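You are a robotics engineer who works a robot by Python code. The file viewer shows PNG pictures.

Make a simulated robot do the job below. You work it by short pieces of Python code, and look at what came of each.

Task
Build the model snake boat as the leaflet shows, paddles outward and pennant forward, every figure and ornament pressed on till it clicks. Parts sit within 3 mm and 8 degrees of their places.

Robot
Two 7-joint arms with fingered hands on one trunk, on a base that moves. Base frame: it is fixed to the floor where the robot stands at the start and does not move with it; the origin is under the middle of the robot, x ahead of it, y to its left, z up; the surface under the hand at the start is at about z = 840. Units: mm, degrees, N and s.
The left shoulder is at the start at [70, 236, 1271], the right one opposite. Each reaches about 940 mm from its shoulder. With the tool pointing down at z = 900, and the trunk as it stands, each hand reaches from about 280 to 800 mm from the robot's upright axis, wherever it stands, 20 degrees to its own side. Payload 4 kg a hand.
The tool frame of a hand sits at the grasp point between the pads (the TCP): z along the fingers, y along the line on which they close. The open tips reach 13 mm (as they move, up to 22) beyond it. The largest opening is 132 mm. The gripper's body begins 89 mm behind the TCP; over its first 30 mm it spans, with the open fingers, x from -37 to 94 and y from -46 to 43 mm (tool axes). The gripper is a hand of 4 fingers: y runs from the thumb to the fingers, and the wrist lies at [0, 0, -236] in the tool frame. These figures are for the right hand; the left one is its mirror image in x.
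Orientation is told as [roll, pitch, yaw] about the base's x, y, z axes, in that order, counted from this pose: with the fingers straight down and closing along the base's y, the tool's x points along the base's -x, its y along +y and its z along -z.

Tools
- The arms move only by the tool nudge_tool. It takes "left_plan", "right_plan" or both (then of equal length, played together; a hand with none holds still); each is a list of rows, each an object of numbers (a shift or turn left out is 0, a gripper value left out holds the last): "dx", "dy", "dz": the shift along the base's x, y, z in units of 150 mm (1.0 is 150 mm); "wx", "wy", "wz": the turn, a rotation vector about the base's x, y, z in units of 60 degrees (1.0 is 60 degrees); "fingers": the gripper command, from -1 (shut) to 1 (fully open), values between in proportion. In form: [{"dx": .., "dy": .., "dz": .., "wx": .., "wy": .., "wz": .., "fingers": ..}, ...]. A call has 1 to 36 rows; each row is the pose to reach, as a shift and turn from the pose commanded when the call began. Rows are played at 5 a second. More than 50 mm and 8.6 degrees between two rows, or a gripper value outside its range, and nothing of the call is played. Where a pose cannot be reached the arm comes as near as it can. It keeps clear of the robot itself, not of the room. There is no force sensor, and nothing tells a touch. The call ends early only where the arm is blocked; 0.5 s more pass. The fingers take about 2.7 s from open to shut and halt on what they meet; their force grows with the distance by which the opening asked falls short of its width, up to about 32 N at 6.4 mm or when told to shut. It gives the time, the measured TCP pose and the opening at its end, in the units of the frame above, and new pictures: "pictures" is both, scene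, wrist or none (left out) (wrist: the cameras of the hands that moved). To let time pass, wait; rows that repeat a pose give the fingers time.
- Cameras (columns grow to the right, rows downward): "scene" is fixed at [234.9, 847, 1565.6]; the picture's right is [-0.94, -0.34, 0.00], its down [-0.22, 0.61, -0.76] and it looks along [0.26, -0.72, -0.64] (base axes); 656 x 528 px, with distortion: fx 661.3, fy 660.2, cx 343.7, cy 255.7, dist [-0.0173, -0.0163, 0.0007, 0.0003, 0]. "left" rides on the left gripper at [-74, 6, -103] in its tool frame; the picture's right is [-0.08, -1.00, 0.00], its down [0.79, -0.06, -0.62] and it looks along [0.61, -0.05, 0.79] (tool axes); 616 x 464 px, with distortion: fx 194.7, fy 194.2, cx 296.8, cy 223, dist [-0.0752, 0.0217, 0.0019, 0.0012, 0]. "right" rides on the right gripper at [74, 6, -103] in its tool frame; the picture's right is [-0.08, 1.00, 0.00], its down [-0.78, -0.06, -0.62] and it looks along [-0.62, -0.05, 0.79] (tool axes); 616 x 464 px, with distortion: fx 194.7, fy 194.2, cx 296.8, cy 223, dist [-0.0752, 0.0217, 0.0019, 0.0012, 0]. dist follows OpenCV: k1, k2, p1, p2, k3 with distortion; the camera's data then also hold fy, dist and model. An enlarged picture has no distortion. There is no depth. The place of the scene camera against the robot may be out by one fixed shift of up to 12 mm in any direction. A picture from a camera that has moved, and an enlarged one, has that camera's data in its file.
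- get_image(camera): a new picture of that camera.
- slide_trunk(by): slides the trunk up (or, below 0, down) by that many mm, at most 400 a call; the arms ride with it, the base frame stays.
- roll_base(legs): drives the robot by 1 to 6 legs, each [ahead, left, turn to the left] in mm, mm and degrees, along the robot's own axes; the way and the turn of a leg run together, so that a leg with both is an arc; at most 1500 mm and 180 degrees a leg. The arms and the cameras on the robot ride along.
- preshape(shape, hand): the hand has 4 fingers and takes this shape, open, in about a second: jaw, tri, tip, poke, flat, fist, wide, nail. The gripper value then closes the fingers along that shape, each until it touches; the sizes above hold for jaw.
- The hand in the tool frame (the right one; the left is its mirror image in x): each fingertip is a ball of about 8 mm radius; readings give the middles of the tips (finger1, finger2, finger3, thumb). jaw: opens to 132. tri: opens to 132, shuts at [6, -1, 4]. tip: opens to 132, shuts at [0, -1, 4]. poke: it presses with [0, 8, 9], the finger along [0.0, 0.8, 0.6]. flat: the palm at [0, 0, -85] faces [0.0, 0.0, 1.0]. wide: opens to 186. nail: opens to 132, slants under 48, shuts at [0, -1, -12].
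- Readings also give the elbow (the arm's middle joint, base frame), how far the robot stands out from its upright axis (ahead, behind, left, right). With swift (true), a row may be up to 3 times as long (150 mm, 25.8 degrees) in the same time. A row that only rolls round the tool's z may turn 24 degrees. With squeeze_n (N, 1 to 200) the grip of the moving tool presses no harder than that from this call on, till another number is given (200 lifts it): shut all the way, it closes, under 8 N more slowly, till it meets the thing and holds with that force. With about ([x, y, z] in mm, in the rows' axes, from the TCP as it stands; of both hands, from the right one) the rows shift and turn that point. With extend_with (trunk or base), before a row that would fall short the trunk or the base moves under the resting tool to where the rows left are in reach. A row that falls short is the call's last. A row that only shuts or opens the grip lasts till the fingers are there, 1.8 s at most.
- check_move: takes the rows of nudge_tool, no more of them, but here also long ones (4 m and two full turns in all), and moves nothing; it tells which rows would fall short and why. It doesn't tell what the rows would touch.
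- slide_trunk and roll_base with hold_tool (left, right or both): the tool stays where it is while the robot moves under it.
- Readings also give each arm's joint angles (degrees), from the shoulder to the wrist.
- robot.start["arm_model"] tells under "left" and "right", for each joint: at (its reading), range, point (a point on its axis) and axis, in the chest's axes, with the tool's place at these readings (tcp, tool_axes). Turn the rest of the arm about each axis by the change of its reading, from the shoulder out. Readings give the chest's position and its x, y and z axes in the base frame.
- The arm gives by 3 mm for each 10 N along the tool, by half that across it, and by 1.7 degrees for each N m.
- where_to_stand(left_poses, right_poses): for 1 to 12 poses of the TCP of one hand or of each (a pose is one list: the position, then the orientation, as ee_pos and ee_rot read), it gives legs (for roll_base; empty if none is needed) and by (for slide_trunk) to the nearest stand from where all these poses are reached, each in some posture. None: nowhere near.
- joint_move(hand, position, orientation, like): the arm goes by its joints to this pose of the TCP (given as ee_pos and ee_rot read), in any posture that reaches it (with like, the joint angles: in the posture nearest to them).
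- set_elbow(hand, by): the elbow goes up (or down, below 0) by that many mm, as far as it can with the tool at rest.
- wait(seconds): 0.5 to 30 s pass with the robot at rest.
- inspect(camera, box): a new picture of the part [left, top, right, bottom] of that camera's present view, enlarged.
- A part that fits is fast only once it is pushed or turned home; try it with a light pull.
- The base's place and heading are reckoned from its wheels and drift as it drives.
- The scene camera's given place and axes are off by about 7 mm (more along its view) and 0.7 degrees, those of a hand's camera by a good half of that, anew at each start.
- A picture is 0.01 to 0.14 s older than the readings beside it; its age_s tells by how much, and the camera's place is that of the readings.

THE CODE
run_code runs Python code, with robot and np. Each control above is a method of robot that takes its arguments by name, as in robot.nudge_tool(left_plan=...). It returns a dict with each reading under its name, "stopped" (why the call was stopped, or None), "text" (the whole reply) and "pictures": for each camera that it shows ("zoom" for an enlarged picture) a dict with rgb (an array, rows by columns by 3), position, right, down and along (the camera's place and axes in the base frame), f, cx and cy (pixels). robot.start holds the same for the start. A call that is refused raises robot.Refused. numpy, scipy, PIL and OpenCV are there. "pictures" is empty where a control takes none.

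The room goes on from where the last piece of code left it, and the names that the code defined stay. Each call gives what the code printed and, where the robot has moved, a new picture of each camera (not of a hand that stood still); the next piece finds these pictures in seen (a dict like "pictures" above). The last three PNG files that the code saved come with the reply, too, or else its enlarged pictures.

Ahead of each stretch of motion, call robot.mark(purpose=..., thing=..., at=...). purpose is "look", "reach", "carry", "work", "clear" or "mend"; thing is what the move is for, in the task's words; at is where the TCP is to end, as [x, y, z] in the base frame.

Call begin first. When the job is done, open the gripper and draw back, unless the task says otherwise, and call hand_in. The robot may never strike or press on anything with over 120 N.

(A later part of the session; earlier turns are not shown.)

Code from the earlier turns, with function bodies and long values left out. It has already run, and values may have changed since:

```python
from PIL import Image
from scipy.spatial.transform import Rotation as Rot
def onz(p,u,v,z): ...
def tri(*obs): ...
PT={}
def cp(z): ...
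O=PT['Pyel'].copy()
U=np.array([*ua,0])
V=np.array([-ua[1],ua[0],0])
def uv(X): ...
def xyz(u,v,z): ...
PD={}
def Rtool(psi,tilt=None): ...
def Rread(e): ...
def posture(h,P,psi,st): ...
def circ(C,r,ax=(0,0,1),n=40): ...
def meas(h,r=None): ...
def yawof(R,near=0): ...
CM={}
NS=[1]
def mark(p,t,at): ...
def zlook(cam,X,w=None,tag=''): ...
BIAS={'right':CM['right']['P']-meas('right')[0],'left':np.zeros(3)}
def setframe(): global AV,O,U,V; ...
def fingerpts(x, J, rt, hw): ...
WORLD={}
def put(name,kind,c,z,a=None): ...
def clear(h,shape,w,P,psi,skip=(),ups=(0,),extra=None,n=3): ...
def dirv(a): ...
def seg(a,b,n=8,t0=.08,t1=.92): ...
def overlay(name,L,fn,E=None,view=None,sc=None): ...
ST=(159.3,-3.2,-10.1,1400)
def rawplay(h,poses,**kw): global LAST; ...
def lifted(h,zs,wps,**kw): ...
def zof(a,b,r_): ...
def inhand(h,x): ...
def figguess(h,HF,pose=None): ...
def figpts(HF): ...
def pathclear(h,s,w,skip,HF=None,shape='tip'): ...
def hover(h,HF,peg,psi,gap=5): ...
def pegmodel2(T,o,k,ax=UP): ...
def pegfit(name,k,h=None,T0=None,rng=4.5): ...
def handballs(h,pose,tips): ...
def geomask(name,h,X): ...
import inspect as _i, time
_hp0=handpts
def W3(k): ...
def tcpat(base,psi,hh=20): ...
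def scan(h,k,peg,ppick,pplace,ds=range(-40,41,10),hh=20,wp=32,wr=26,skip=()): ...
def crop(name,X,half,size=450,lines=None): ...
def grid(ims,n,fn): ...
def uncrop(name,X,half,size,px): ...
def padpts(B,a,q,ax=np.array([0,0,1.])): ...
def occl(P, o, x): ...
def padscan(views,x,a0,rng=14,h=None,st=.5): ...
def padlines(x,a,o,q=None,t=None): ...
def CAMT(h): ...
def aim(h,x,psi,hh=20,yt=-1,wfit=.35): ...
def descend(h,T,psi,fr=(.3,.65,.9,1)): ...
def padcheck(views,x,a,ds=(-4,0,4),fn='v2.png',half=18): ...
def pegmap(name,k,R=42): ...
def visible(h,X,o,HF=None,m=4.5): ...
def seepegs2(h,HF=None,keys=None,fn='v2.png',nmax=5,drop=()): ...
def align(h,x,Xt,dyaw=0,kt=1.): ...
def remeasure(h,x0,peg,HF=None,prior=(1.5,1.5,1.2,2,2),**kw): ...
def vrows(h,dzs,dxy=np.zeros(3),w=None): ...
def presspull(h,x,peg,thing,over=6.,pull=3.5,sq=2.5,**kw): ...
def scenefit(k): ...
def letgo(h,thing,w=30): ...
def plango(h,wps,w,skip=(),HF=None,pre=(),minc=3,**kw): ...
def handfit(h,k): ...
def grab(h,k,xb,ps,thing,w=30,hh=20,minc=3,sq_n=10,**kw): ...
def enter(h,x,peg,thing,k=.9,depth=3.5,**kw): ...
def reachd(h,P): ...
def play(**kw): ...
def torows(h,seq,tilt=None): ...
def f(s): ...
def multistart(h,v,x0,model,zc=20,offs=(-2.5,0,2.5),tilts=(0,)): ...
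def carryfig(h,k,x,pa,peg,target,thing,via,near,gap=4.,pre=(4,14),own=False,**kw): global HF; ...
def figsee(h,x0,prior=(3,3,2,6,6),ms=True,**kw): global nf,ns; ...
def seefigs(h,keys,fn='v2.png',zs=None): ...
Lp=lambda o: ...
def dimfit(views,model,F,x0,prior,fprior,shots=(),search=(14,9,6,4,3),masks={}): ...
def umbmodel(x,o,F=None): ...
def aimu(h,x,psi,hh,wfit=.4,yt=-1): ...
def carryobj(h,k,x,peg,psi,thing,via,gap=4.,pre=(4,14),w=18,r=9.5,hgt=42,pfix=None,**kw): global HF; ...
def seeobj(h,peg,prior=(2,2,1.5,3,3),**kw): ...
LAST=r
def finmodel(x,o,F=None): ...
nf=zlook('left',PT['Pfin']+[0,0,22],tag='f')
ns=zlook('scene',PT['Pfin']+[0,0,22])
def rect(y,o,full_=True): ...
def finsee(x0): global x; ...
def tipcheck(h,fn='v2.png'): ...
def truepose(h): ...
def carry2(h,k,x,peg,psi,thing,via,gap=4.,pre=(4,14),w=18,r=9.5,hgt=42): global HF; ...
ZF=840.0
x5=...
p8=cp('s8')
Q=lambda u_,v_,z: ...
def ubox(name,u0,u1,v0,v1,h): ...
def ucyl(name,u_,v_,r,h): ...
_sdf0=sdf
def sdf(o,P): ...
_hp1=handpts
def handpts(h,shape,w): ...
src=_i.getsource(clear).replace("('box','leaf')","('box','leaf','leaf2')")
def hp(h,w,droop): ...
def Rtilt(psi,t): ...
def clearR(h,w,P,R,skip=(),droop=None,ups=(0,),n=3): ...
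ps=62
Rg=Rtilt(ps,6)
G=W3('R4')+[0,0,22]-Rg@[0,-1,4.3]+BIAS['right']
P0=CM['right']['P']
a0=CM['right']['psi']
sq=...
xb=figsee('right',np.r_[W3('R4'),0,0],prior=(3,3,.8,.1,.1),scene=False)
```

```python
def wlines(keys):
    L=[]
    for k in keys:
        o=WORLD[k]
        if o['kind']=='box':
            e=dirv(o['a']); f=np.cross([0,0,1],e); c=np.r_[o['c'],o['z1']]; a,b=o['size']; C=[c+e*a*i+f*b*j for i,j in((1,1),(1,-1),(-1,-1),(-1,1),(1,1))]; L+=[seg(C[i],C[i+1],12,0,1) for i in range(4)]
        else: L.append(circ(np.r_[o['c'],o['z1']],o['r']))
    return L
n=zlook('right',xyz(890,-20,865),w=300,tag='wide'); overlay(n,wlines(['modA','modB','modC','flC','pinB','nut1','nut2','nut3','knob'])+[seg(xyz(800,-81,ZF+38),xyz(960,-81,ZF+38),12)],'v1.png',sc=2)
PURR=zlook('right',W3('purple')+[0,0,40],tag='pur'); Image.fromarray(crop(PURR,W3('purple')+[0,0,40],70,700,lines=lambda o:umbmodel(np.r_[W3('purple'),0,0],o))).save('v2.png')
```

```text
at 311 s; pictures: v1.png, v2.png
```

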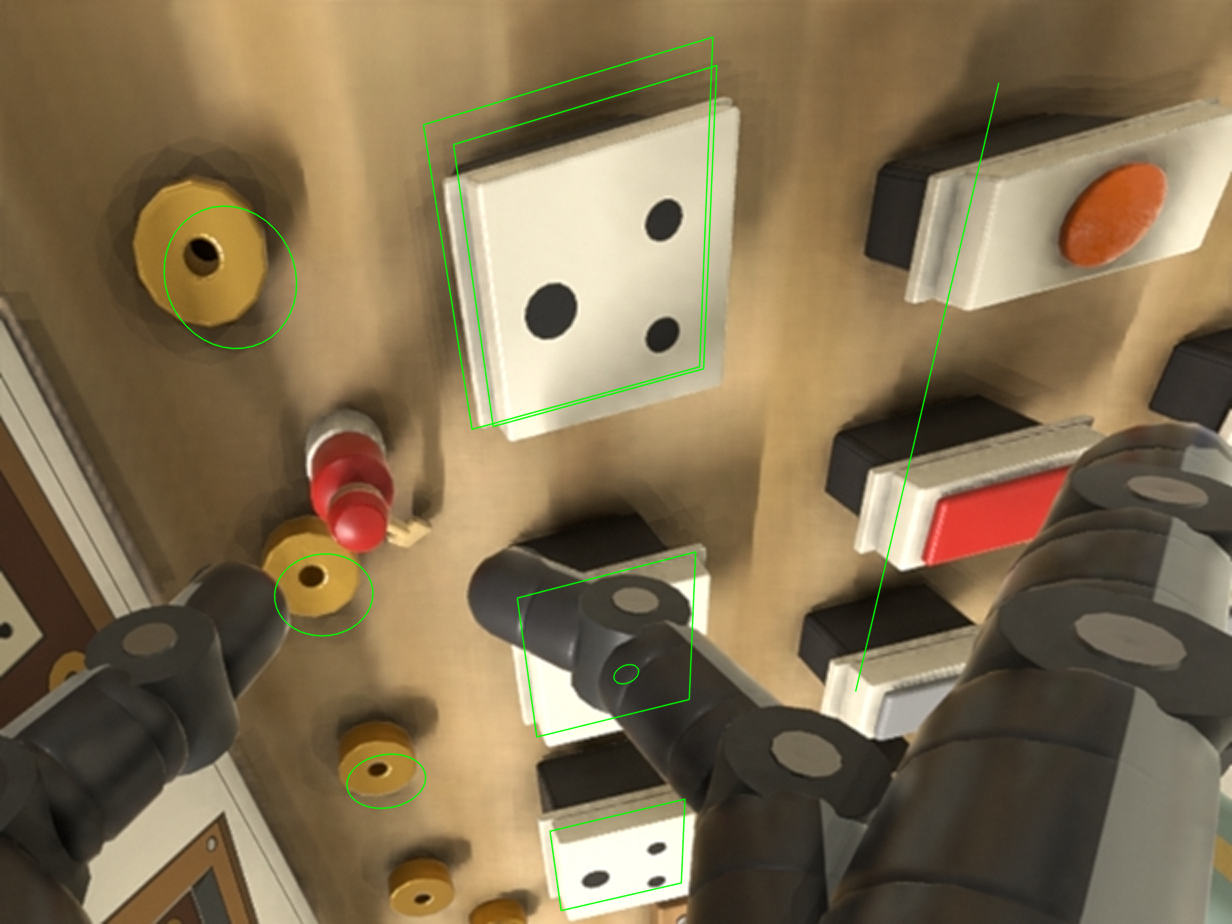

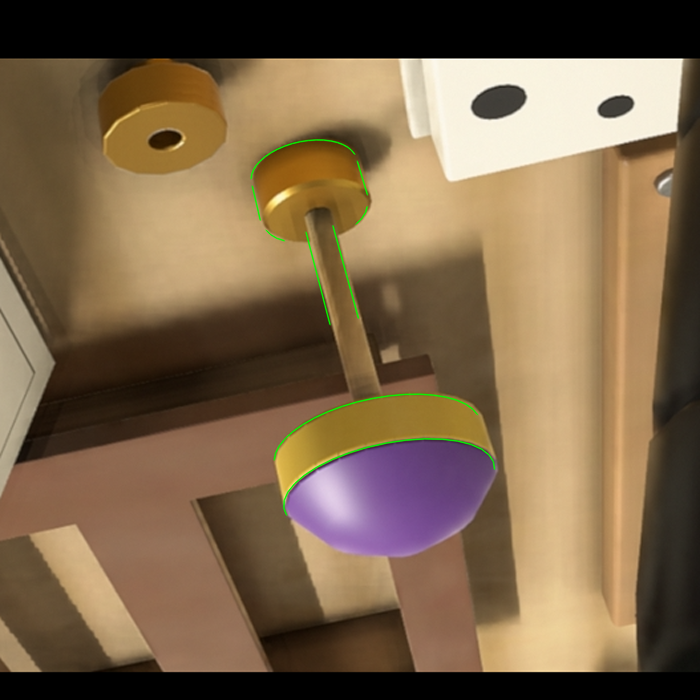

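```python
pw=cp(n); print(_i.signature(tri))
def tri2(a,b):
    A=[];Bv=[]
    for p,px in((p8,((a[0]+.5)/3-.5+177,(a[1]+.5)/3-.5)),(pw,((b[0]+.5)/2-.5,(b[1]+.5)/2-.5))):
        d=onz(p,*px,800)-p['position']; d/=np.linalg.norm(d); M=np.eye(3)-np.outer(d,d); A.append(M); Bv.append(M@p['position'])
    X=np.linalg.lstsq(np.vstack(A),np.concatenate(Bv),rcond=None)[0]; return np.round(uv(X)-[0,0,ZF],1)
print('C',[tri2(a,b) for a,b in(((813,437),(510,440)),((933,352),(480,184)),((1146,415),(739,109)),((1030,505),(722,386)))])
print('B',[tri2(a,b) for a,b in(((573,617),(548,745)),((918,588),(711,572)))])
print('nuts',tri2((668,407),(205,254)),tri2((458,542),(312,577)),tri2((252,688),(377,770)))
print('red',tri2((1133,688),(897,570)),tri2((1165,672),(928,565)),'orange',tri2((1283,578),(968,309)),tri2((1350,527),(978,180)))
```

```text
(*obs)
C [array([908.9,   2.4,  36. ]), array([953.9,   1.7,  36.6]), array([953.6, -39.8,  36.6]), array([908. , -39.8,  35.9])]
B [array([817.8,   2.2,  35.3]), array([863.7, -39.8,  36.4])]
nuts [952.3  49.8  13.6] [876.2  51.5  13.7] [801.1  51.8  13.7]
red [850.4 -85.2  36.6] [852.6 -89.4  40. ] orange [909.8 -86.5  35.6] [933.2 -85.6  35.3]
at 311 s; pictures: none, as the robot has not moved
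```

```python
for nm,u0,u1 in(('A',728,774),('B',817.5,864),('C',908.3,954)):
    ubox('mod'+nm,u0,u1,-40,2.4,36.2); ubox('fl'+nm,u0-2.5,u1+2.5,-42.5,5,28)
ucyl('pinB',841,-19,3,46); ubox('row2',725,1000,-129,-85,37); ubox('rock2',852,876,-125,-89,40.5); ubox('fl2',725,1000,-132,-82,28)
for i,(u_,v_) in enumerate(((726,52),(801,51.8),(876.2,51.5),(952.3,49.8))): ucyl('nut%d'%i,u_,v_,12.5,14)
put('R4','fig',xb,ZF,95)
src=_i.getsource(_sdf0).replace("z+57,z+72","z+57,z+78").replace('def sdf(','def _sdf0('); exec(src)
for p_ in(54,57,60,63):
    for t in(6,9,12):
        R=Rtilt(p_,t); P=W3('R4')+[0,0,22]-R@[0,-1,4.3]
        print(p_,t,'open',clearR('right',28,P,R,('R4',),ups=(0,15,30),n=2),'94',clearR('right',16,P,R,('R4',),94,n=1),'89',clearR('right',16,P,R,('R4',),89,n=1))
```

```text
54 6 open [(6.1, 'flC'), (6.3, 'modC')] 94 [(2.2, 'modB')] 89 [(-2.2, 'modB')]
54 9 open [(6.5, 'flC'), (6.5, 'modC')] 94 [(4.8, 'modB')] 89 [(-0.7, 'modB')]
54 12 open [(6.6, 'flC'), (7.2, 'modC')] 94 [(6.7, 'modC')] 89 [(3.3, 'modB')]
57 6 open [(4.6, 'modC'), (4.9, 'flC')] 94 [(4.0, 'modB')] 89 [(-0.8, 'modB')]
57 9 open [(5.1, 'modC'), (5.2, 'flC')] 94 [(5.0, 'modC')] 89 [(0.7, 'modB')]
57 12 open [(5.4, 'flC'), (5.9, 'modC')] 94 [(5.4, 'modC')] 89 [(3.8, 'modB')]
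60 6 open [(3.1, 'modC'), (3.6, 'flC')] 94 [(3.3, 'modC')] 89 [(0.6, 'modB')]
60 9 open [(3.7, 'flC'), (3.7, 'modC')] 94 [(3.3, 'modC')] 89 [(1.7, 'modB')]
60 12 open [(4.4, 'flC'), (4.4, 'modC')] 94 [(4.0, 'modC')] 89 [(4.0, 'modC')]
63 6 open [(1.8, 'modC'), (2.0, 'flC')] 94 [(1.5, 'modC')] 89 [(1.5, 'modC')]
63 9 open [(2.1, 'modC'), (2.3, 'flC')] 94 [(1.8, 'modC')] 89 [(1.8, 'modC')]
63 12 open [(3.3, 'modC'), (3.4, 'flC')] 94 [(3.0, 'modC')] 89 [(3.0, 'modC')]
at 311 s; pictures: none, as the robot has not moved
```

```python
def goalR(h,X,xt,Rt):
    P,R=truepose(h); Pn=np.array(X)-Rt@np.array(xt,float); return CM[h]['P']+Pn-P, Rt@R.T@CM[h]['R']
def slerp(R0,R1,f): return Rot.from_rotvec(Rot.from_matrix(R1@R0.T).as_rotvec()*f).as_matrix()@R0
Rg=Rtilt(57,10); T,Rc=goalR('right',xb[:3]+[0,0,21.6],[0,-1,4.3],Rg); P0=CM['right']['P'].copy(); R0=CM['right']['R'].copy(); off=truepose('right')[0]-P0; print(T-P0,off)
rows=[(np.r_[P0[:2]+(T-P0)[:2]*f,P0[2]+(T-P0)[2]*g_],slerp(R0,Rc,f),27) for f,g_ in((.6,.12),(1,.3),(1,.52),(1,.74),(1,.91),(1,1))]
print([clearR('right',29,q[0]+off,q[1],('R4',),n=1) for q in rows])
mark('reach','red rower',T); rawplay('right',rows)
rawplay('right',[(T,Rc,0)],squeeze_n=2.5); print(LAST['right_fingertips'])
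x=figsee('right',xb,prior=(1.5,1.5,.5,4,4),scene=False); padscan([nf],x,95)
```

```text
[ -1.11   0.09 -45.47] [-1.13 -0.39  0.5 ]
[[(24.8, 'modC')], [(18.7, 'modC')], [(12.6, 'modC')], [(8.7, 'flC')], [(5.2, 'flC')], [(5.2, 'flC')]]
right t 312.1 stopped None pos [351.8, -759.8, 865.5] meas-cmd [-1.92  0.3  -0.01] rot [10.1, 0.0, 57.0] w 26.4
right t 313.2 stopped None pos [352.1, -759.8, 865.7] meas-cmd [-1.62  0.3   0.19] rot [10.0, 0.0, 57.0] w 15.2
[[22.6, 99.4, -9.5], [-0.4, 15.1, 4.6], [-23.1, 99.6, -9.6], [0.2, -17.8, 4.4]]
rm166zf n=65/78 med=0.52 shot [ 1.18 -0.15  0.42  0.   -0.01 -0.01]
base [901.63  34.36 839.97] tilt uv [-1.39  0.91] in tool [-1.23 -3.04 25.47] axis [-1.42  9.3 ]
paddle rm166zf 101.5 score 4.0 (median 3.2) n=24
at 313 s; pictures: scene, right, v1.png
```

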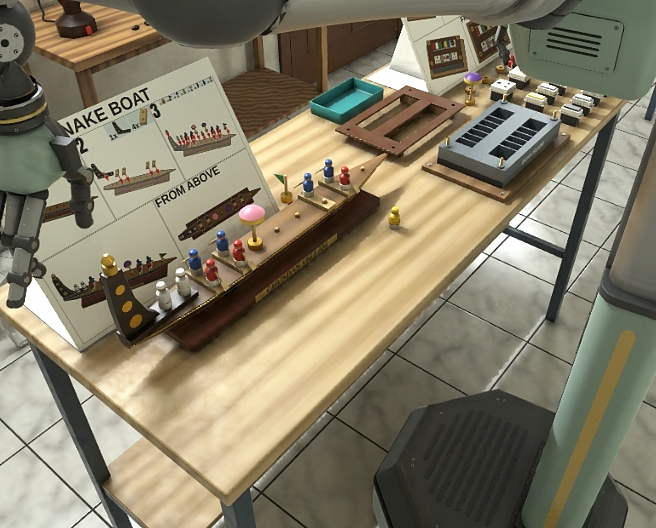

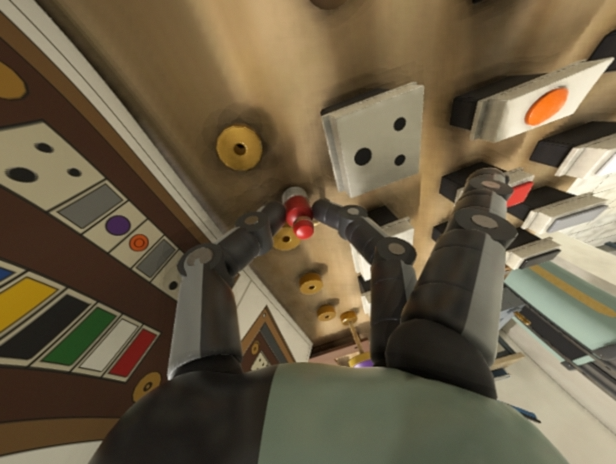

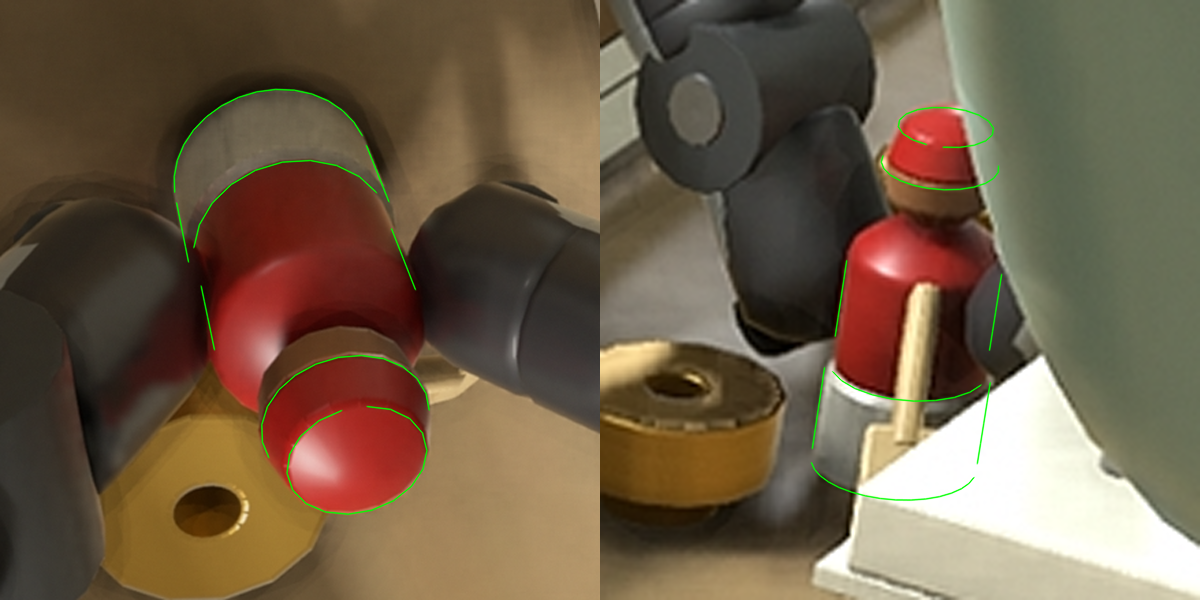

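```python
pa=padscan([ns],x,95)[0]; pa=float(np.clip(pa,93,99))
psi=AV+180-(pa-CM['right']['psi']); print(psi)
HF=inhand('right',x); HF['ax']=HF['ax']*[.4,1,1]; HF['ax']/=np.linalg.norm(HF['ax'])
tl=np.cross(Rtool(psi)@HF['ax'],[0,0,1.]); Rf=Rot.from_rotvec(tl).as_matrix()@Rtool(psi); H=PT['P3n']+[0,0,5.5]-Rf@HF['p']+BIAS['right']; P0=CM['right']['P'].copy(); a0=CM['right']['psi']
WORLD.pop('R4'); sq=lifted('right',[5,17],[(P0+[0,0,75],a0),(P0+[0,0,135]-U*110-V*30,a0+8),(xyz(260,-50,1005),psi-8),(H+[0,0,48]-V*6,psi),(H,psi)],wmax=8.2,rad=35)
rows,_=torows('right',sq,np.degrees(tl)); Rs=[Rot.from_rotvec(np.radians(60*np.array([r['wx'],r['wy'],r['wz']]))).as_matrix()@CM['right']['R'] for r in rows]
cl=[clearR('right',17,q[0]-BIAS['right'],R,('P3n',),94 if i<2 else 78,n=1)[0] for i,(q,R) in enumerate(zip(sq,Rs))]; print(len(sq),cl); assert min(cl)[0]>3
print(pathclear('right',sq[2:],17,('P3n',),HF))
mark('carry','red rower',H); play(right=sq,tilt=np.degrees(tl),squeeze_n=7)
HF['r']=9.5; seepegs2('right',HF,drop=('P3n',)); x=seeobj('right','P3n',prior=(2,2,2,5,5)); pa=padscan([nf,ns],x,AV+180); print(LAST['right_fingertips'])
```

```text
paddle sm166z 96.0 score 8.7 (median 5.2) n=40
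122.20711866013903
26 [(6.5, 'modC'), (11.4, 'modC'), (21.6, 'modC'), (54.9, 'modC'), (72.2, 'pinB'), (86.7, 'pinB'), (104.2, 'purple'), (80.5, 'purple'), (68.3, 'purple'), (68.6, 'purple'), (81.7, 'purple'), (90.5, 'swbox'), (90.1, 'swbox'), (89.8, 'swbox'), (88.5, 'swbox'), (87.0, 'swbox'), (87.5, 'swbox'), (93.2, 'swbox'), (97.0, 'hull3'), (88.8, 'R3'), (58.1, 'R3'), (36.3, 'R3'), (34.9, 'R3'), (34.4, 'Bl1'), (9.6, 'Bl1'), (3.5, 'Bl1')]
clearance [(22.2, 'modC'), (42.6, 'modC'), (60.5, 'modB'), (72.6, 'pinB'), (94.8, 'modA'), (72.8, 'purple'), (59.3, 'purple'), (58.4, 'purple'), (68.3, 'purple'), (76.6, 'swbox'), (75.4, 'swbox'), (74.3, 'swbox'), (73.6, 'swbox'), (73.1, 'swbox'), (72.8, 'swbox'), (80.7, 'swbox'), (84.7, 'hull3'), (85.0, 'hull3'), (58.9, 'R3'), (27.3, 'R3'), (18.4, 'R3'), (25.4, 'Bl4'), (9.1, 'Bl1'), (4.3, 'Bl1')]
4.3
right hand would fall short: row 17, 18, 19, 20, 21, 22, 23, 24, 25, 26 (row 17: joint 1, 2 at its end (1 is at the shoulder); short by 40.0 mm and 6.0 degrees; another posture of the arm reaches the last pose; with extend_with the robot looks for a place from which the rows are in reach)
right fingertips at the last pose, as now bent (base frame): [[593.0, -79.0, 971.0], [564.0, 0.0, 943.0], [547.0, -83.0, 972.0], [561.0, 33.0, 939.0]]
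Traceback (most recent call last):
  File "code207", line 9, in <module>
    mark('carry','red rower',H); play(right=sq,tilt=np.degrees(tl),squeeze_n=7)
                                 ~~~~^^^^^^^^^^^^^^^^^^^^^^^^^^^^^^^^^^^^^^^^^^
  File "code140", line 6, in play
    r=_play0(**kw)
  File "code24", line 50, in play
    if 'fall short' in c['text']: print(c['text']); raise RuntimeError('would fall short')
                                                    ^^^^^^^^^^^^^^^^^^^^^^^^^^^^^^^^^^^^^^
RuntimeError: would fall short
at 313 s; pictures: scene
```

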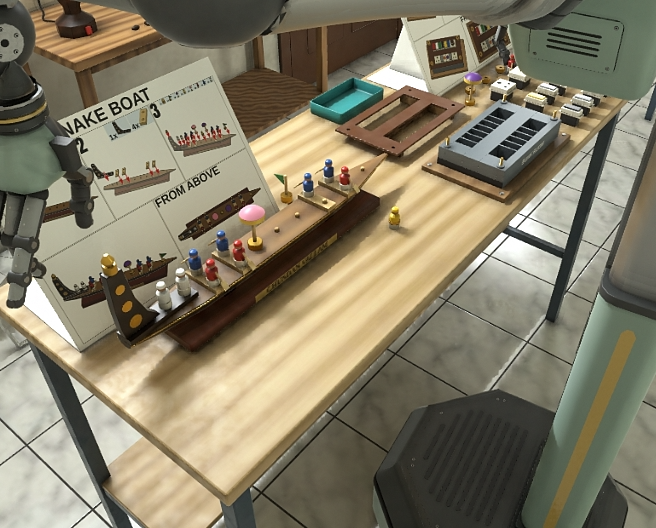

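```python
print(psi,a0,[round(q[1],1) for q in sq],np.degrees(tl)); print(rows[-1],yawof(Rs[-1],122),CM['right']); print(uv(np.r_[WORLD['Bl1']['c'],0]),uv(H),Rtool(122)@[0,1,0],Rs[-1]@[0,1,0])
```

```text
122.20711866013903 57.06187383534643 [np.float64(57.1), np.float64(57.1), 57.1, 57.6, 59.8, 62.4, 65.2, 68.8, 72.6, 76.3, 80.1, 83.9, 87.6, 91.4, 95.2, 99.0, 102.7, 106.5, 110.3, 113.7, 116.1, 118.1, 120.1, 122.0, 122.2, 122.2] [-3.38  0.32  0.  ]
{'dx': 1.4091704119640789, 'dy': 5.172866210706338, 'dz': 0.5280810240293045, 'wx': 0.01850166305946037, 'wy': -0.004913237549088559, 'wz': 2.118468223933722} 184.2839823980113 {'P': array([ 353.72, -760.1 ,  865.51]), 'R': array([[-0.54, -0.83, -0.15],
       [-0.84,  0.54,  0.09],
       [ 0.  ,  0.17, -0.98]]), 'psi': np.float64(57.06187383534643)}
[155.36  18.12   0.  ] [ 98.1  -15.   944.73] [ 0.07 -0.99  0.1 ] [ 0.07 -0.98  0.16]
at 313 s; pictures: none, as the robot has not moved
```

```python
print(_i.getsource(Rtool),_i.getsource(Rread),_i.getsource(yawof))
R0=np.diag([-1.,1,-1]); print(Rtool(122)@[0,1,0]); print(meas('right')[1]-CM['right']['R'],yawof(CM['right']['R'],57))
import types,builtins,dis
used=set()
def names(co):
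    for ins in dis.get_instructions(co):
        if ins.opname=='LOAD_GLOBAL': used.add(ins.argval)
    for c_ in co.co_consts:
        if isinstance(c_,types.CodeType): names(c_)
for k_,v_ in list(globals().items()):
    if isinstance(v_,types.FunctionType) and v_.__globals__ is globals() and k_ not in('f','names'): names(v_.__code__)
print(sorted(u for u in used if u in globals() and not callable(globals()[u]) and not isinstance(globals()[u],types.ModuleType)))
```

```text
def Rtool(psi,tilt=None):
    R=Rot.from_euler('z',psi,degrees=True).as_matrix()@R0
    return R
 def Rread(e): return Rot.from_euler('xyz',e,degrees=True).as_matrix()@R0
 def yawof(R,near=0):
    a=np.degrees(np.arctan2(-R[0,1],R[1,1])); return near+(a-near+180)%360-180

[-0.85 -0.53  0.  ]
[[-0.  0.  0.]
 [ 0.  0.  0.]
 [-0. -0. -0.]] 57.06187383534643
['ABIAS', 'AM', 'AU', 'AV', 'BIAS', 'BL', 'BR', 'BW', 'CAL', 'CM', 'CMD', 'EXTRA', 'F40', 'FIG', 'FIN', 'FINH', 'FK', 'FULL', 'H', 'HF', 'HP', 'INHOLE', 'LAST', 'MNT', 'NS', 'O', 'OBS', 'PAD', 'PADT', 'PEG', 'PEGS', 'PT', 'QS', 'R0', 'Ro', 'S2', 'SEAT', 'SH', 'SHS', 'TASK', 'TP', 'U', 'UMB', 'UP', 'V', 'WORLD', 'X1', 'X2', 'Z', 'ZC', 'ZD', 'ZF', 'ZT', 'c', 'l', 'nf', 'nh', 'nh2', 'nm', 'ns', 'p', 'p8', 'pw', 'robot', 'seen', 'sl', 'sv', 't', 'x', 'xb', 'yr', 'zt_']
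at 313 s; pictures: none, as the robot has not moved
```

```python
tl=np.cross(Rtool(psi)@HF['ax'],[0,0,1.]); Rf=Rot.from_rotvec(tl).as_matrix()@Rtool(psi); H=PT['P3n']+[0,0,5.5]-Rf@HF['p']+BIAS['right']; print(np.degrees(tl),HF)
def checkR(h,sq,tilt,w,skip,dr=78):
    rows,_=torows(h,sq,tilt); Rs=[Rot.from_rotvec(np.radians(60*np.array([r['wx'],r['wy'],r['wz']]))).as_matrix()@CM[h]['R'] for r in rows]
    cl=[clearR(h,w,q[0]-BIAS[h],R,skip,94 if i<2 else dr,n=1)[0] for i,(q,R) in enumerate(zip(sq,Rs))]; print(len(sq),cl); t_=robot.check_move(**{h+'_plan':rows})['text']; print(t_); return min(cl)[0]>3 and 'short' not in t_
sq=lifted('right',[5,17],[(P0+[0,0,75],a0),(P0+[0,0,128]-U*110-V*10,a0+8),(xyz(300,-10,995),psi-10),(H+[0,0,52]-V*8,psi),(H,psi)],wmax=8.2,rad=35)
ok=checkR('right',sq,np.degrees(tl),17,('P3n',)); print(pathclear('right',sq[2:],17,('P3n',),HF))
```

```text
[-4.48  8.18  0.  ] {'p': array([-1.23, -3.04, 25.47]), 'ax': array([-0.01,  0.16, -0.99])}
26 [(7.2, 'modC'), (12.0, 'modC'), (22.2, 'modC'), (53.9, 'pinB'), (72.0, 'pinB'), (87.4, 'pinB'), (98.4, 'leaf2'), (75.4, 'purple'), (61.0, 'purple'), (60.7, 'purple'), (70.7, 'purple'), (88.2, 'swbox'), (88.2, 'swbox'), (88.2, 'swbox'), (88.2, 'swbox'), (87.3, 'swbox'), (86.5, 'swbox'), (85.8, 'hull3'), (82.1, 'hull3'), (76.9, 'Ppen'), (52.7, 'R3'), (31.0, 'R3'), (36.1, 'R3'), (27.0, 'Bl4'), (13.4, 'Bl4'), (8.5, 'Bl4')]
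every row is in reach
right fingertips at the last pose, as now bent (base frame): [[493.0, -57.0, 971.0], [550.0, 6.0, 943.0], [468.0, -18.0, 972.0], [577.0, 23.0, 939.0]]
clearance [(13.9, 'modB'), (42.7, 'pinB'), (61.2, 'modB'), (76.6, 'pinB'), (88.8, 'purple'), (61.0, 'purple'), (49.1, 'purple'), (49.0, 'purple'), (58.0, 'purple'), (77.4, 'swbox'), (77.6, 'swbox'), (77.7, 'swbox'), (77.8, 'swbox'), (77.9, 'swbox'), (76.7, 'swbox'), (76.0, 'hull3'), (70.3, 'hull3'), (68.4, 'Ppen'), (50.9, 'R3'), (20.7, 'R3'), (18.4, 'R3'), (22.9, 'Bl4'), (12.1, 'Bl4'), (7.6, 'Bl4')]
7.6
at 313 s; pictures: scene
```

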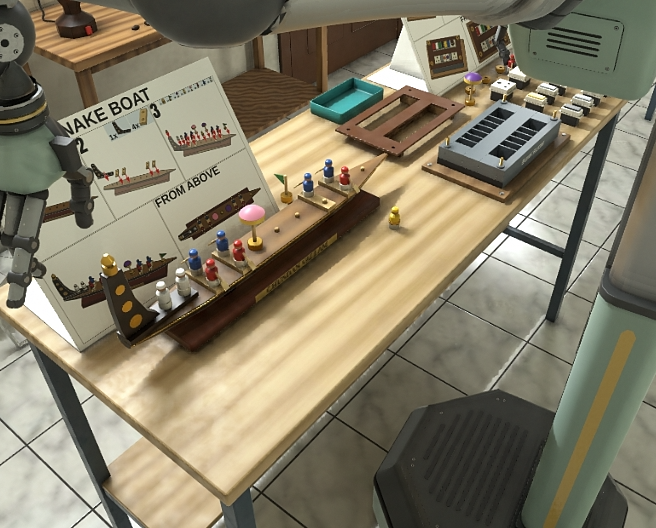

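```python
mark('carry','red rower',H); play(right=sq,tilt=np.degrees(tl),squeeze_n=7)
HF['r']=9.5; seepegs2('right',HF,drop=('P3n',)); x=seeobj('right','P3n',prior=(2,2,2,5,5)); pa=padscan([nf,ns],x,AV+180); print(LAST['right_fingertips'])
```

```text
right t 319.0 rows 26 stopped None pos [563.5  16.9 945.8] meas-cmd [-1.93  2.97  1.07] rot [9.2, -0.7, 122.0] w 15.6 q [90, -12, -117, 82, -68, 12, -37]
joint shift [ 0.1  2.9 -0.5]
localize rm167 [ 0.08  2.76 -0.64  0.11 -0.03  0.1 ] res {'Ppur': [0.4, 0.5], 'Ppen': [-0.4, -0.2]}
rm167zf n=64/78 med=0.54 | sm167z n=66/78 med=0.45 | pegs [-0.9  0.2 -0.3 -0.1] shot [-0.19  2.38 -0.74  0.22 -0.06  0.14]
base [ 96.39 -18.4  921.56] tilt uv [-1.22  1.52] in tool [-0.65 -2.62 23.15] axis [-0.34  7.09]
off peg uv [-3.7  -0.48  7.55]
paddle rm167zf 150.1 score 4.1 (median 2.8) n=12
paddle sm167z 162.6 score 4.6 (median 3.5) n=40
[[23.2, 77.4, 4.3], [0.0, 13.9, 5.5], [-23.2, 78.2, 3.8], [0.3, -17.2, 2.5]]
at 319 s; pictures: scene, right, v2.png, v1.png
```

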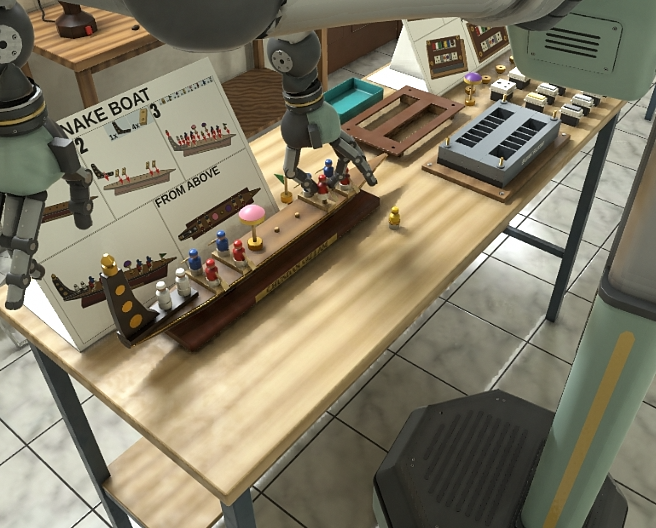

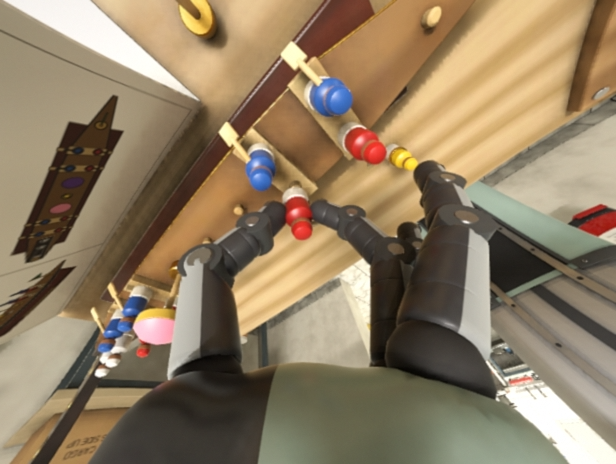

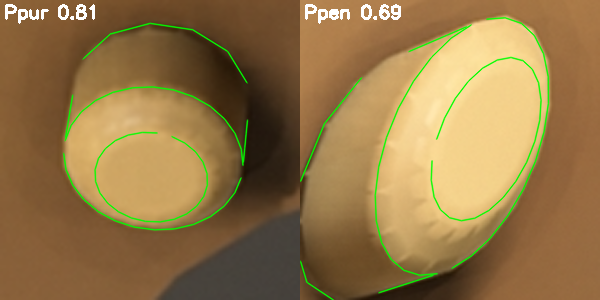

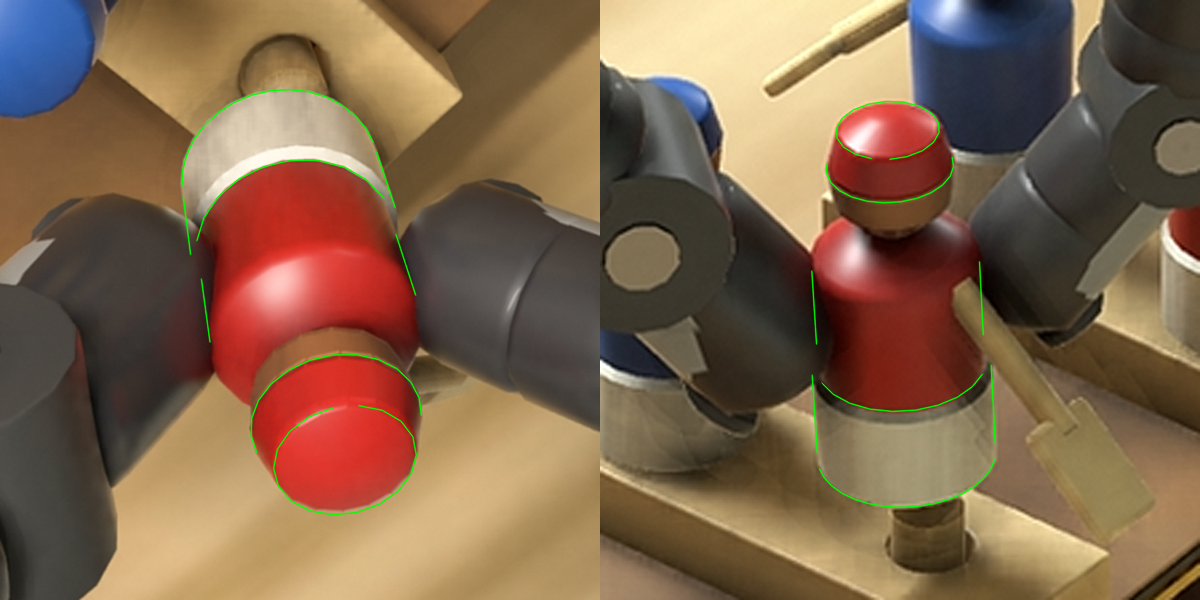

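```python
for k in('P3f','P4f'):
    B=PT[k]-[0,0,7]; v=zlook('right',B+V*14+[0,0,15],w=130,tag='pd'+k); padscan([v],np.r_[B,0,0],AV)
x0=align('right',x,PT['P3n']+[0,0,2.4],dyaw=-1)
x=remeasure('right',x0,'P3n',HF); pa=padscan([ns],x,AV+180)
```

```text
paddle rm167zpdP3f -15.9 score 7.8 (median 3.0) n=39
paddle rm167zpdP4f -18.4 score 6.9 (median 2.7) n=40
right t 320.5 stopped None pos [560.4, 9.1, 940.5] meas-cmd [-3.54 -0.9   0.89] rot [7.6, -0.2, 121.0] w 15.6
joint shift [ 0.3  2.1 -1.1]
localize rm168 [ 0.32  2.09 -1.04  0.05 -0.02 -0.02] res {'Ppen': [-0.1, 0.1]}
rm168zf n=64/78 med=0.64 | sm168z n=66/78 med=0.37 | pegs [-0.  0.] shot [ 0.34  2.02 -1.36  0.04  0.04 -0.01]
base [103.76 -17.08 916.1 ] tilt uv [-0.4   0.48] in tool [-0.71 -2.61 23.2 ] axis [-0.07  7.08]
off peg uv [3.67 0.83 2.09]
paddle sm168z 161.6 score 4.7 (median 3.1) n=40
at 321 s; pictures: scene, right, v2.png, v1.png
```

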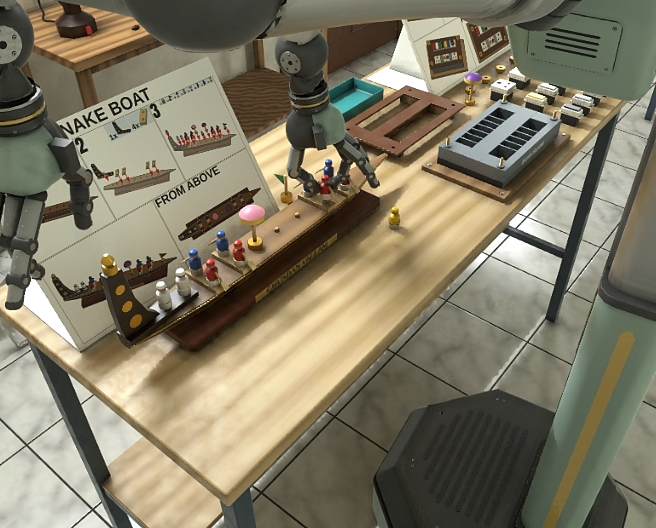

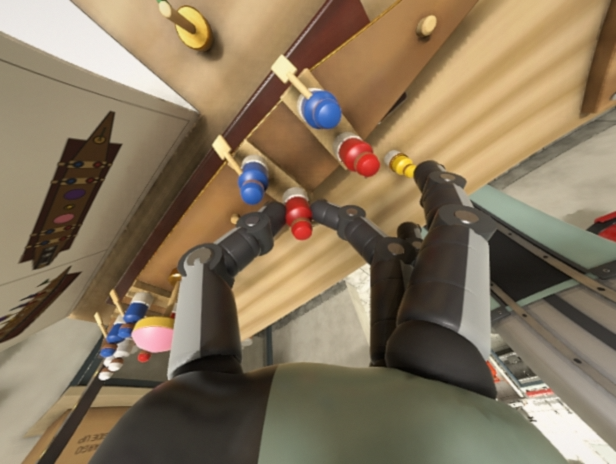

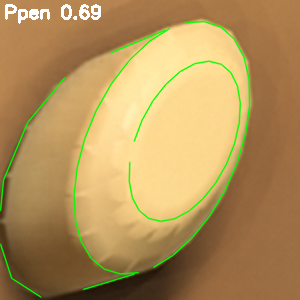

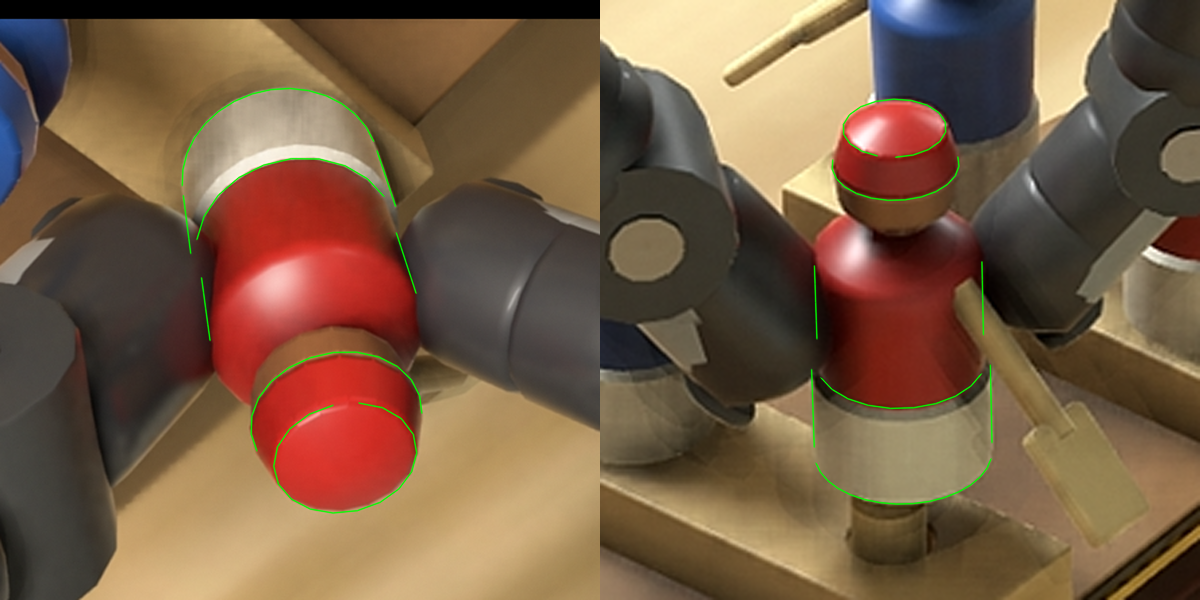

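```python
def settle(h):
    time.sleep(.8); NS[0]+=1
NS[0]+=1; x=remeasure('right',x,'P3n',HF)
d=(PT['P3n']-x[:3])*[.97,.97,0]
rawplay('right',[(CM['right']['P']+d*f_,CM['right']['R']) for f_ in(.75,1)]); time.sleep(.6)
x=remeasure('right',x+np.r_[d,0,0],'P3n',HF)
```

```text
joint shift [ 0.1  2.1 -1.3]
localize rm169 [ 0.31  2.09 -1.03  0.05 -0.02 -0.02] res {'Ppen': [-0.1, 0.1]}
rm169zf n=64/78 med=0.59 | sm169z n=65/78 med=0.41 | pegs [-0. -0.] shot [ 0.3   1.94 -1.44  0.06  0.05 -0.  ]
base [103.87 -17.07 916.15] tilt uv [-0.55  0.36] in tool [-0.63 -2.61 23.1 ] axis [-0.28  7.03]
off peg uv [3.78 0.84 2.14]
right t 321.3 stopped None pos [562.4, 13.1, 939.9] meas-cmd [-1.95 -0.63  0.29] rot [7.6, -0.2, 121.0] w 15.6
joint shift [ 1.1  1.9 -1.3]
localize rm170 [ 1.02  1.82 -1.45  0.05 -0.04 -0.01] res {'Ppen': [-0.2, 0.0]}
rm170zf n=63/78 med=0.60 | sm170z n=64/78 med=0.35 | pegs [-0.  0.] shot [ 1.33  1.95 -1.23  0.06  0.02 -0.01]
base [100.34 -17.18 915.26] tilt uv [-0.4   0.46] in tool [-0.62 -2.61 23.07] axis [-0.16  7.11]
off peg uv [0.25 0.73 1.26]
at 321 s; pictures: scene, right, v2.png, v1.png
```

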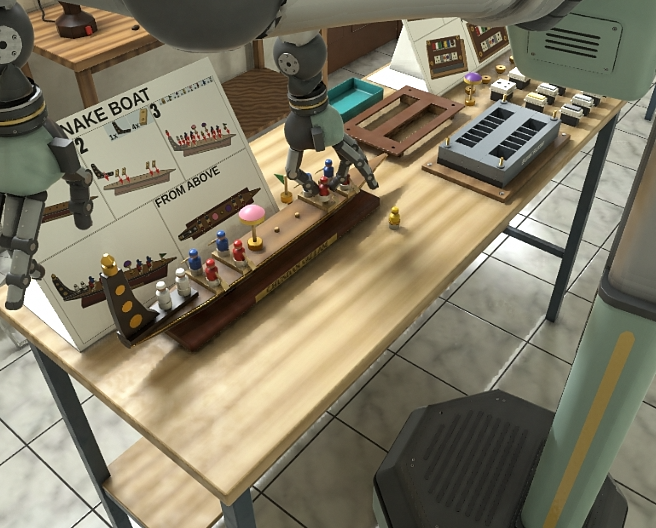

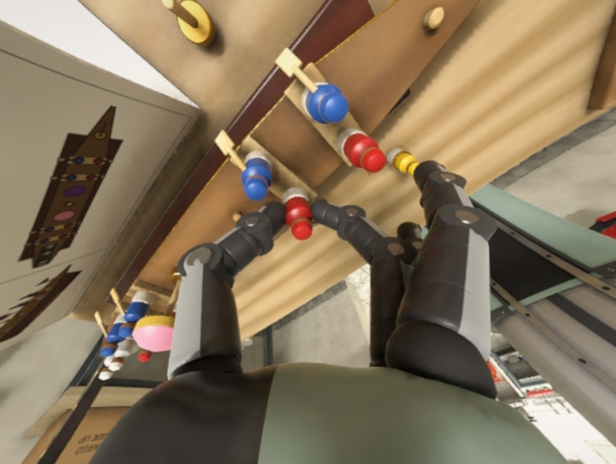

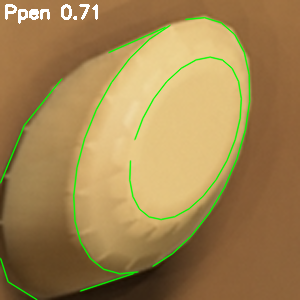

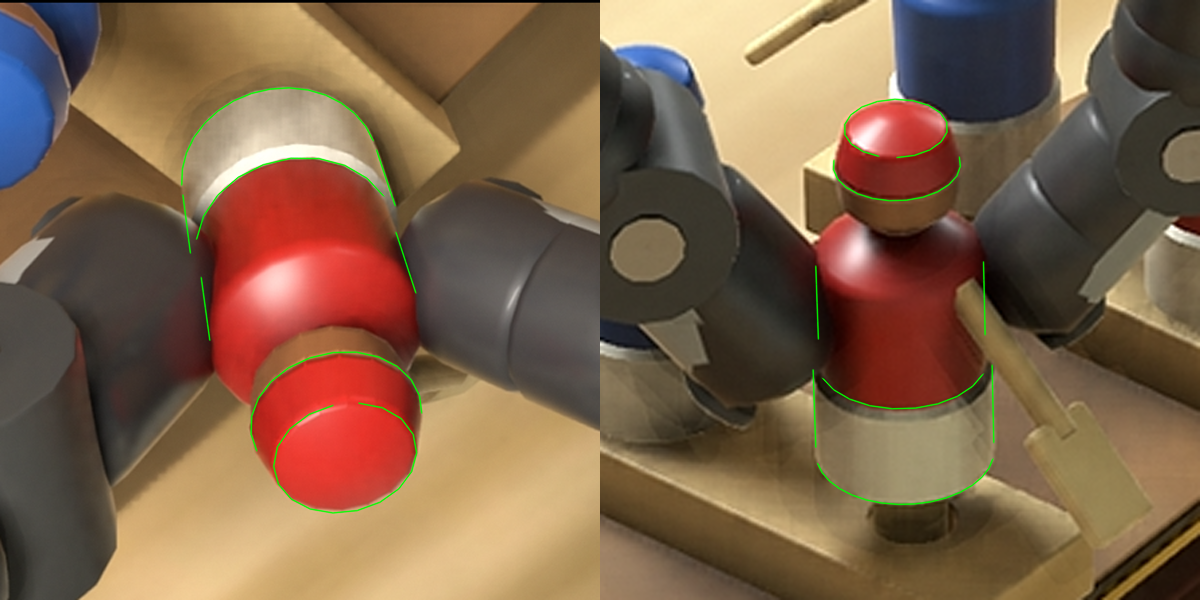

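```python
seefigs('right',['P3f','P4f','P4n'])
x=figsee('right',x,prior=(1.5,1.5,1.2,2,2),search=(9,5,3,3),new=False); print('off',(x[:3]-PT['P3n'])@U,(x[:3]-PT['P3n'])@V,x[2]-PT['P3n'][2])
```

```text
P3f [-0.12 -0.32  0.58] rm170zFP3f n=75/78 med=0.74 shot [
P4f [-0.19  0.05  0.21] rm170zFP4f n=71/78 med=1.00 shot [
P4n [-0.07  0.02  0.1 ] rm170zFP4n n=77/78 med=0.55 shot [
localize rm170 [ 1.49  1.86 -1.12  0.07  0.   -0.08] res {'Ppen': [0.3, 0.7], 'FP3f': [0.1, 0.4], 'FP4f': [-0.9, -0.7], 'FP4n': [0.3, -0.4]}
rm170zf n=64/78 med=0.66 | sm170z n=66/78 med=0.35 | pegs [ 0.3  0.4 -0.8  0.3 -0.9 -0.7 -0.3 -0.3] shot [ 1.46  1.85 -1.25  0.09  0.04 -0.03]
base [100.33 -17.14 915.24] tilt uv [-0.38  0.49] in tool [-0.66 -2.59 23.14] axis [-0.17  7.12]
off 0.24141972220117336 0.7774082746666278 1.2282270147425152
at 321 s; pictures: v2.png, v1.png
```

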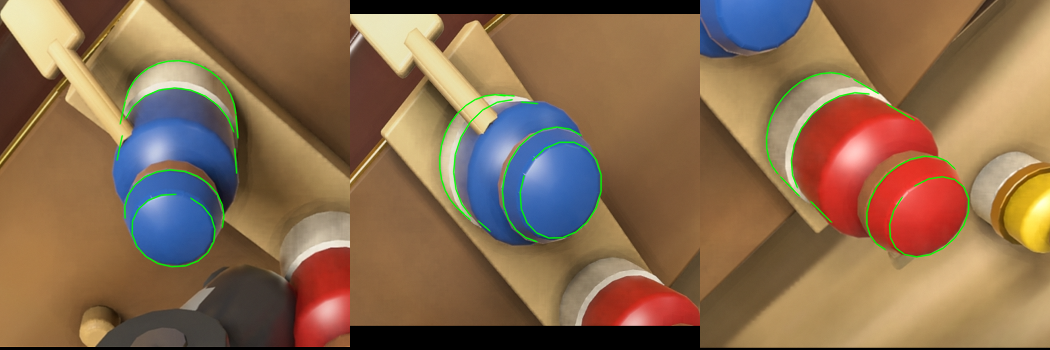

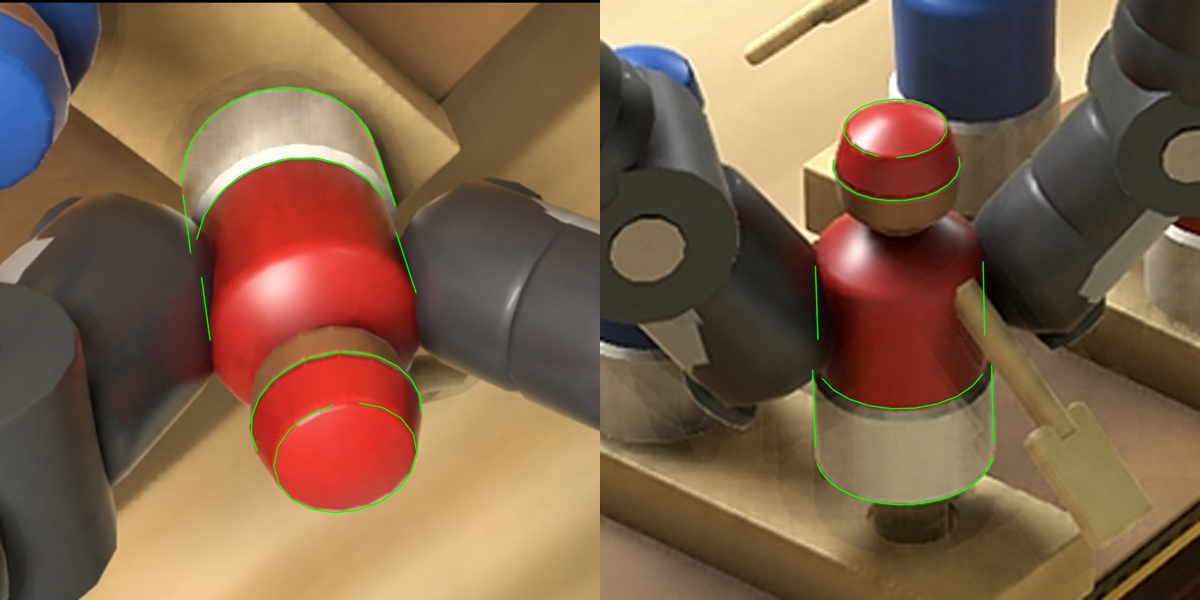

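```python
x=enter('right',x,'P3n','red rower',k=1.0)
if PT['P3n'][2]-x[2]>2: x=presspull('right',x,'P3n','red rower',over=5.5); padscan([ns],x,AV+180)
```

```text
right t 322.4 stopped None pos [560.6, 13.3, 936.0] meas-cmd [-3.1  -0.91  1.12] rot [7.6, -0.2, 121.0] w 15.4
rm171zf n=62/78 med=0.52 | sm171z n=67/78 med=0.50 shot [ 0.49  1.92 -1.62  0.04  0.04 -0.01]
base [100.1  -18.18 911.49] tilt uv [ 0.19 -0.54] in tool [-0.85 -2.65 23.58] axis [-0.57  8.2 ]
depth 2.5
right t 323.5 stopped None pos [562.4, 13.9, 927.2] meas-cmd [-1.3  -0.31  2.3 ] rot [7.6, -0.1, 121.0] w 15.8
rm172zf n=60/78 med=0.65 | sm172z n=64/78 med=0.37 shot [ 0.72  1.92 -0.26  0.04  0.04 -0.01]
base [100.17 -17.86 907.58] tilt uv [-0.06  0.16] in tool [-0.77 -1.23 19.95] axis [-0.01  7.33]
pressed depth 6.4 [[23.2, 77.4, 4.3], [0.1, 14.9, 4.9], [-23.2, 78.2, 3.8], [-0.2, -15.3, 2.2]]
right t 324.8 stopped None pos [560.2, 12.9, 934.7] meas-cmd [-3.5  -1.31  0.8 ] rot [7.7, -0.2, 121.1] w 13.8
rm173zf n=67/78 med=0.58 | sm173z n=67/78 med=0.48 shot [ 0.9   1.83 -1.28  0.06  0.03 -0.01]
base [100.05 -17.87 907.74] tilt uv [-0.14 -0.06] in tool [-0.44 -2.91 25.07] axis [-0.29  7.52]
pulled: rise 0.17 HOLDS
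paddle sm173z 161.1 score 5.7 (median 3.8) n=40
at 325 s; pictures: scene, right, v3.png, v1.png
```

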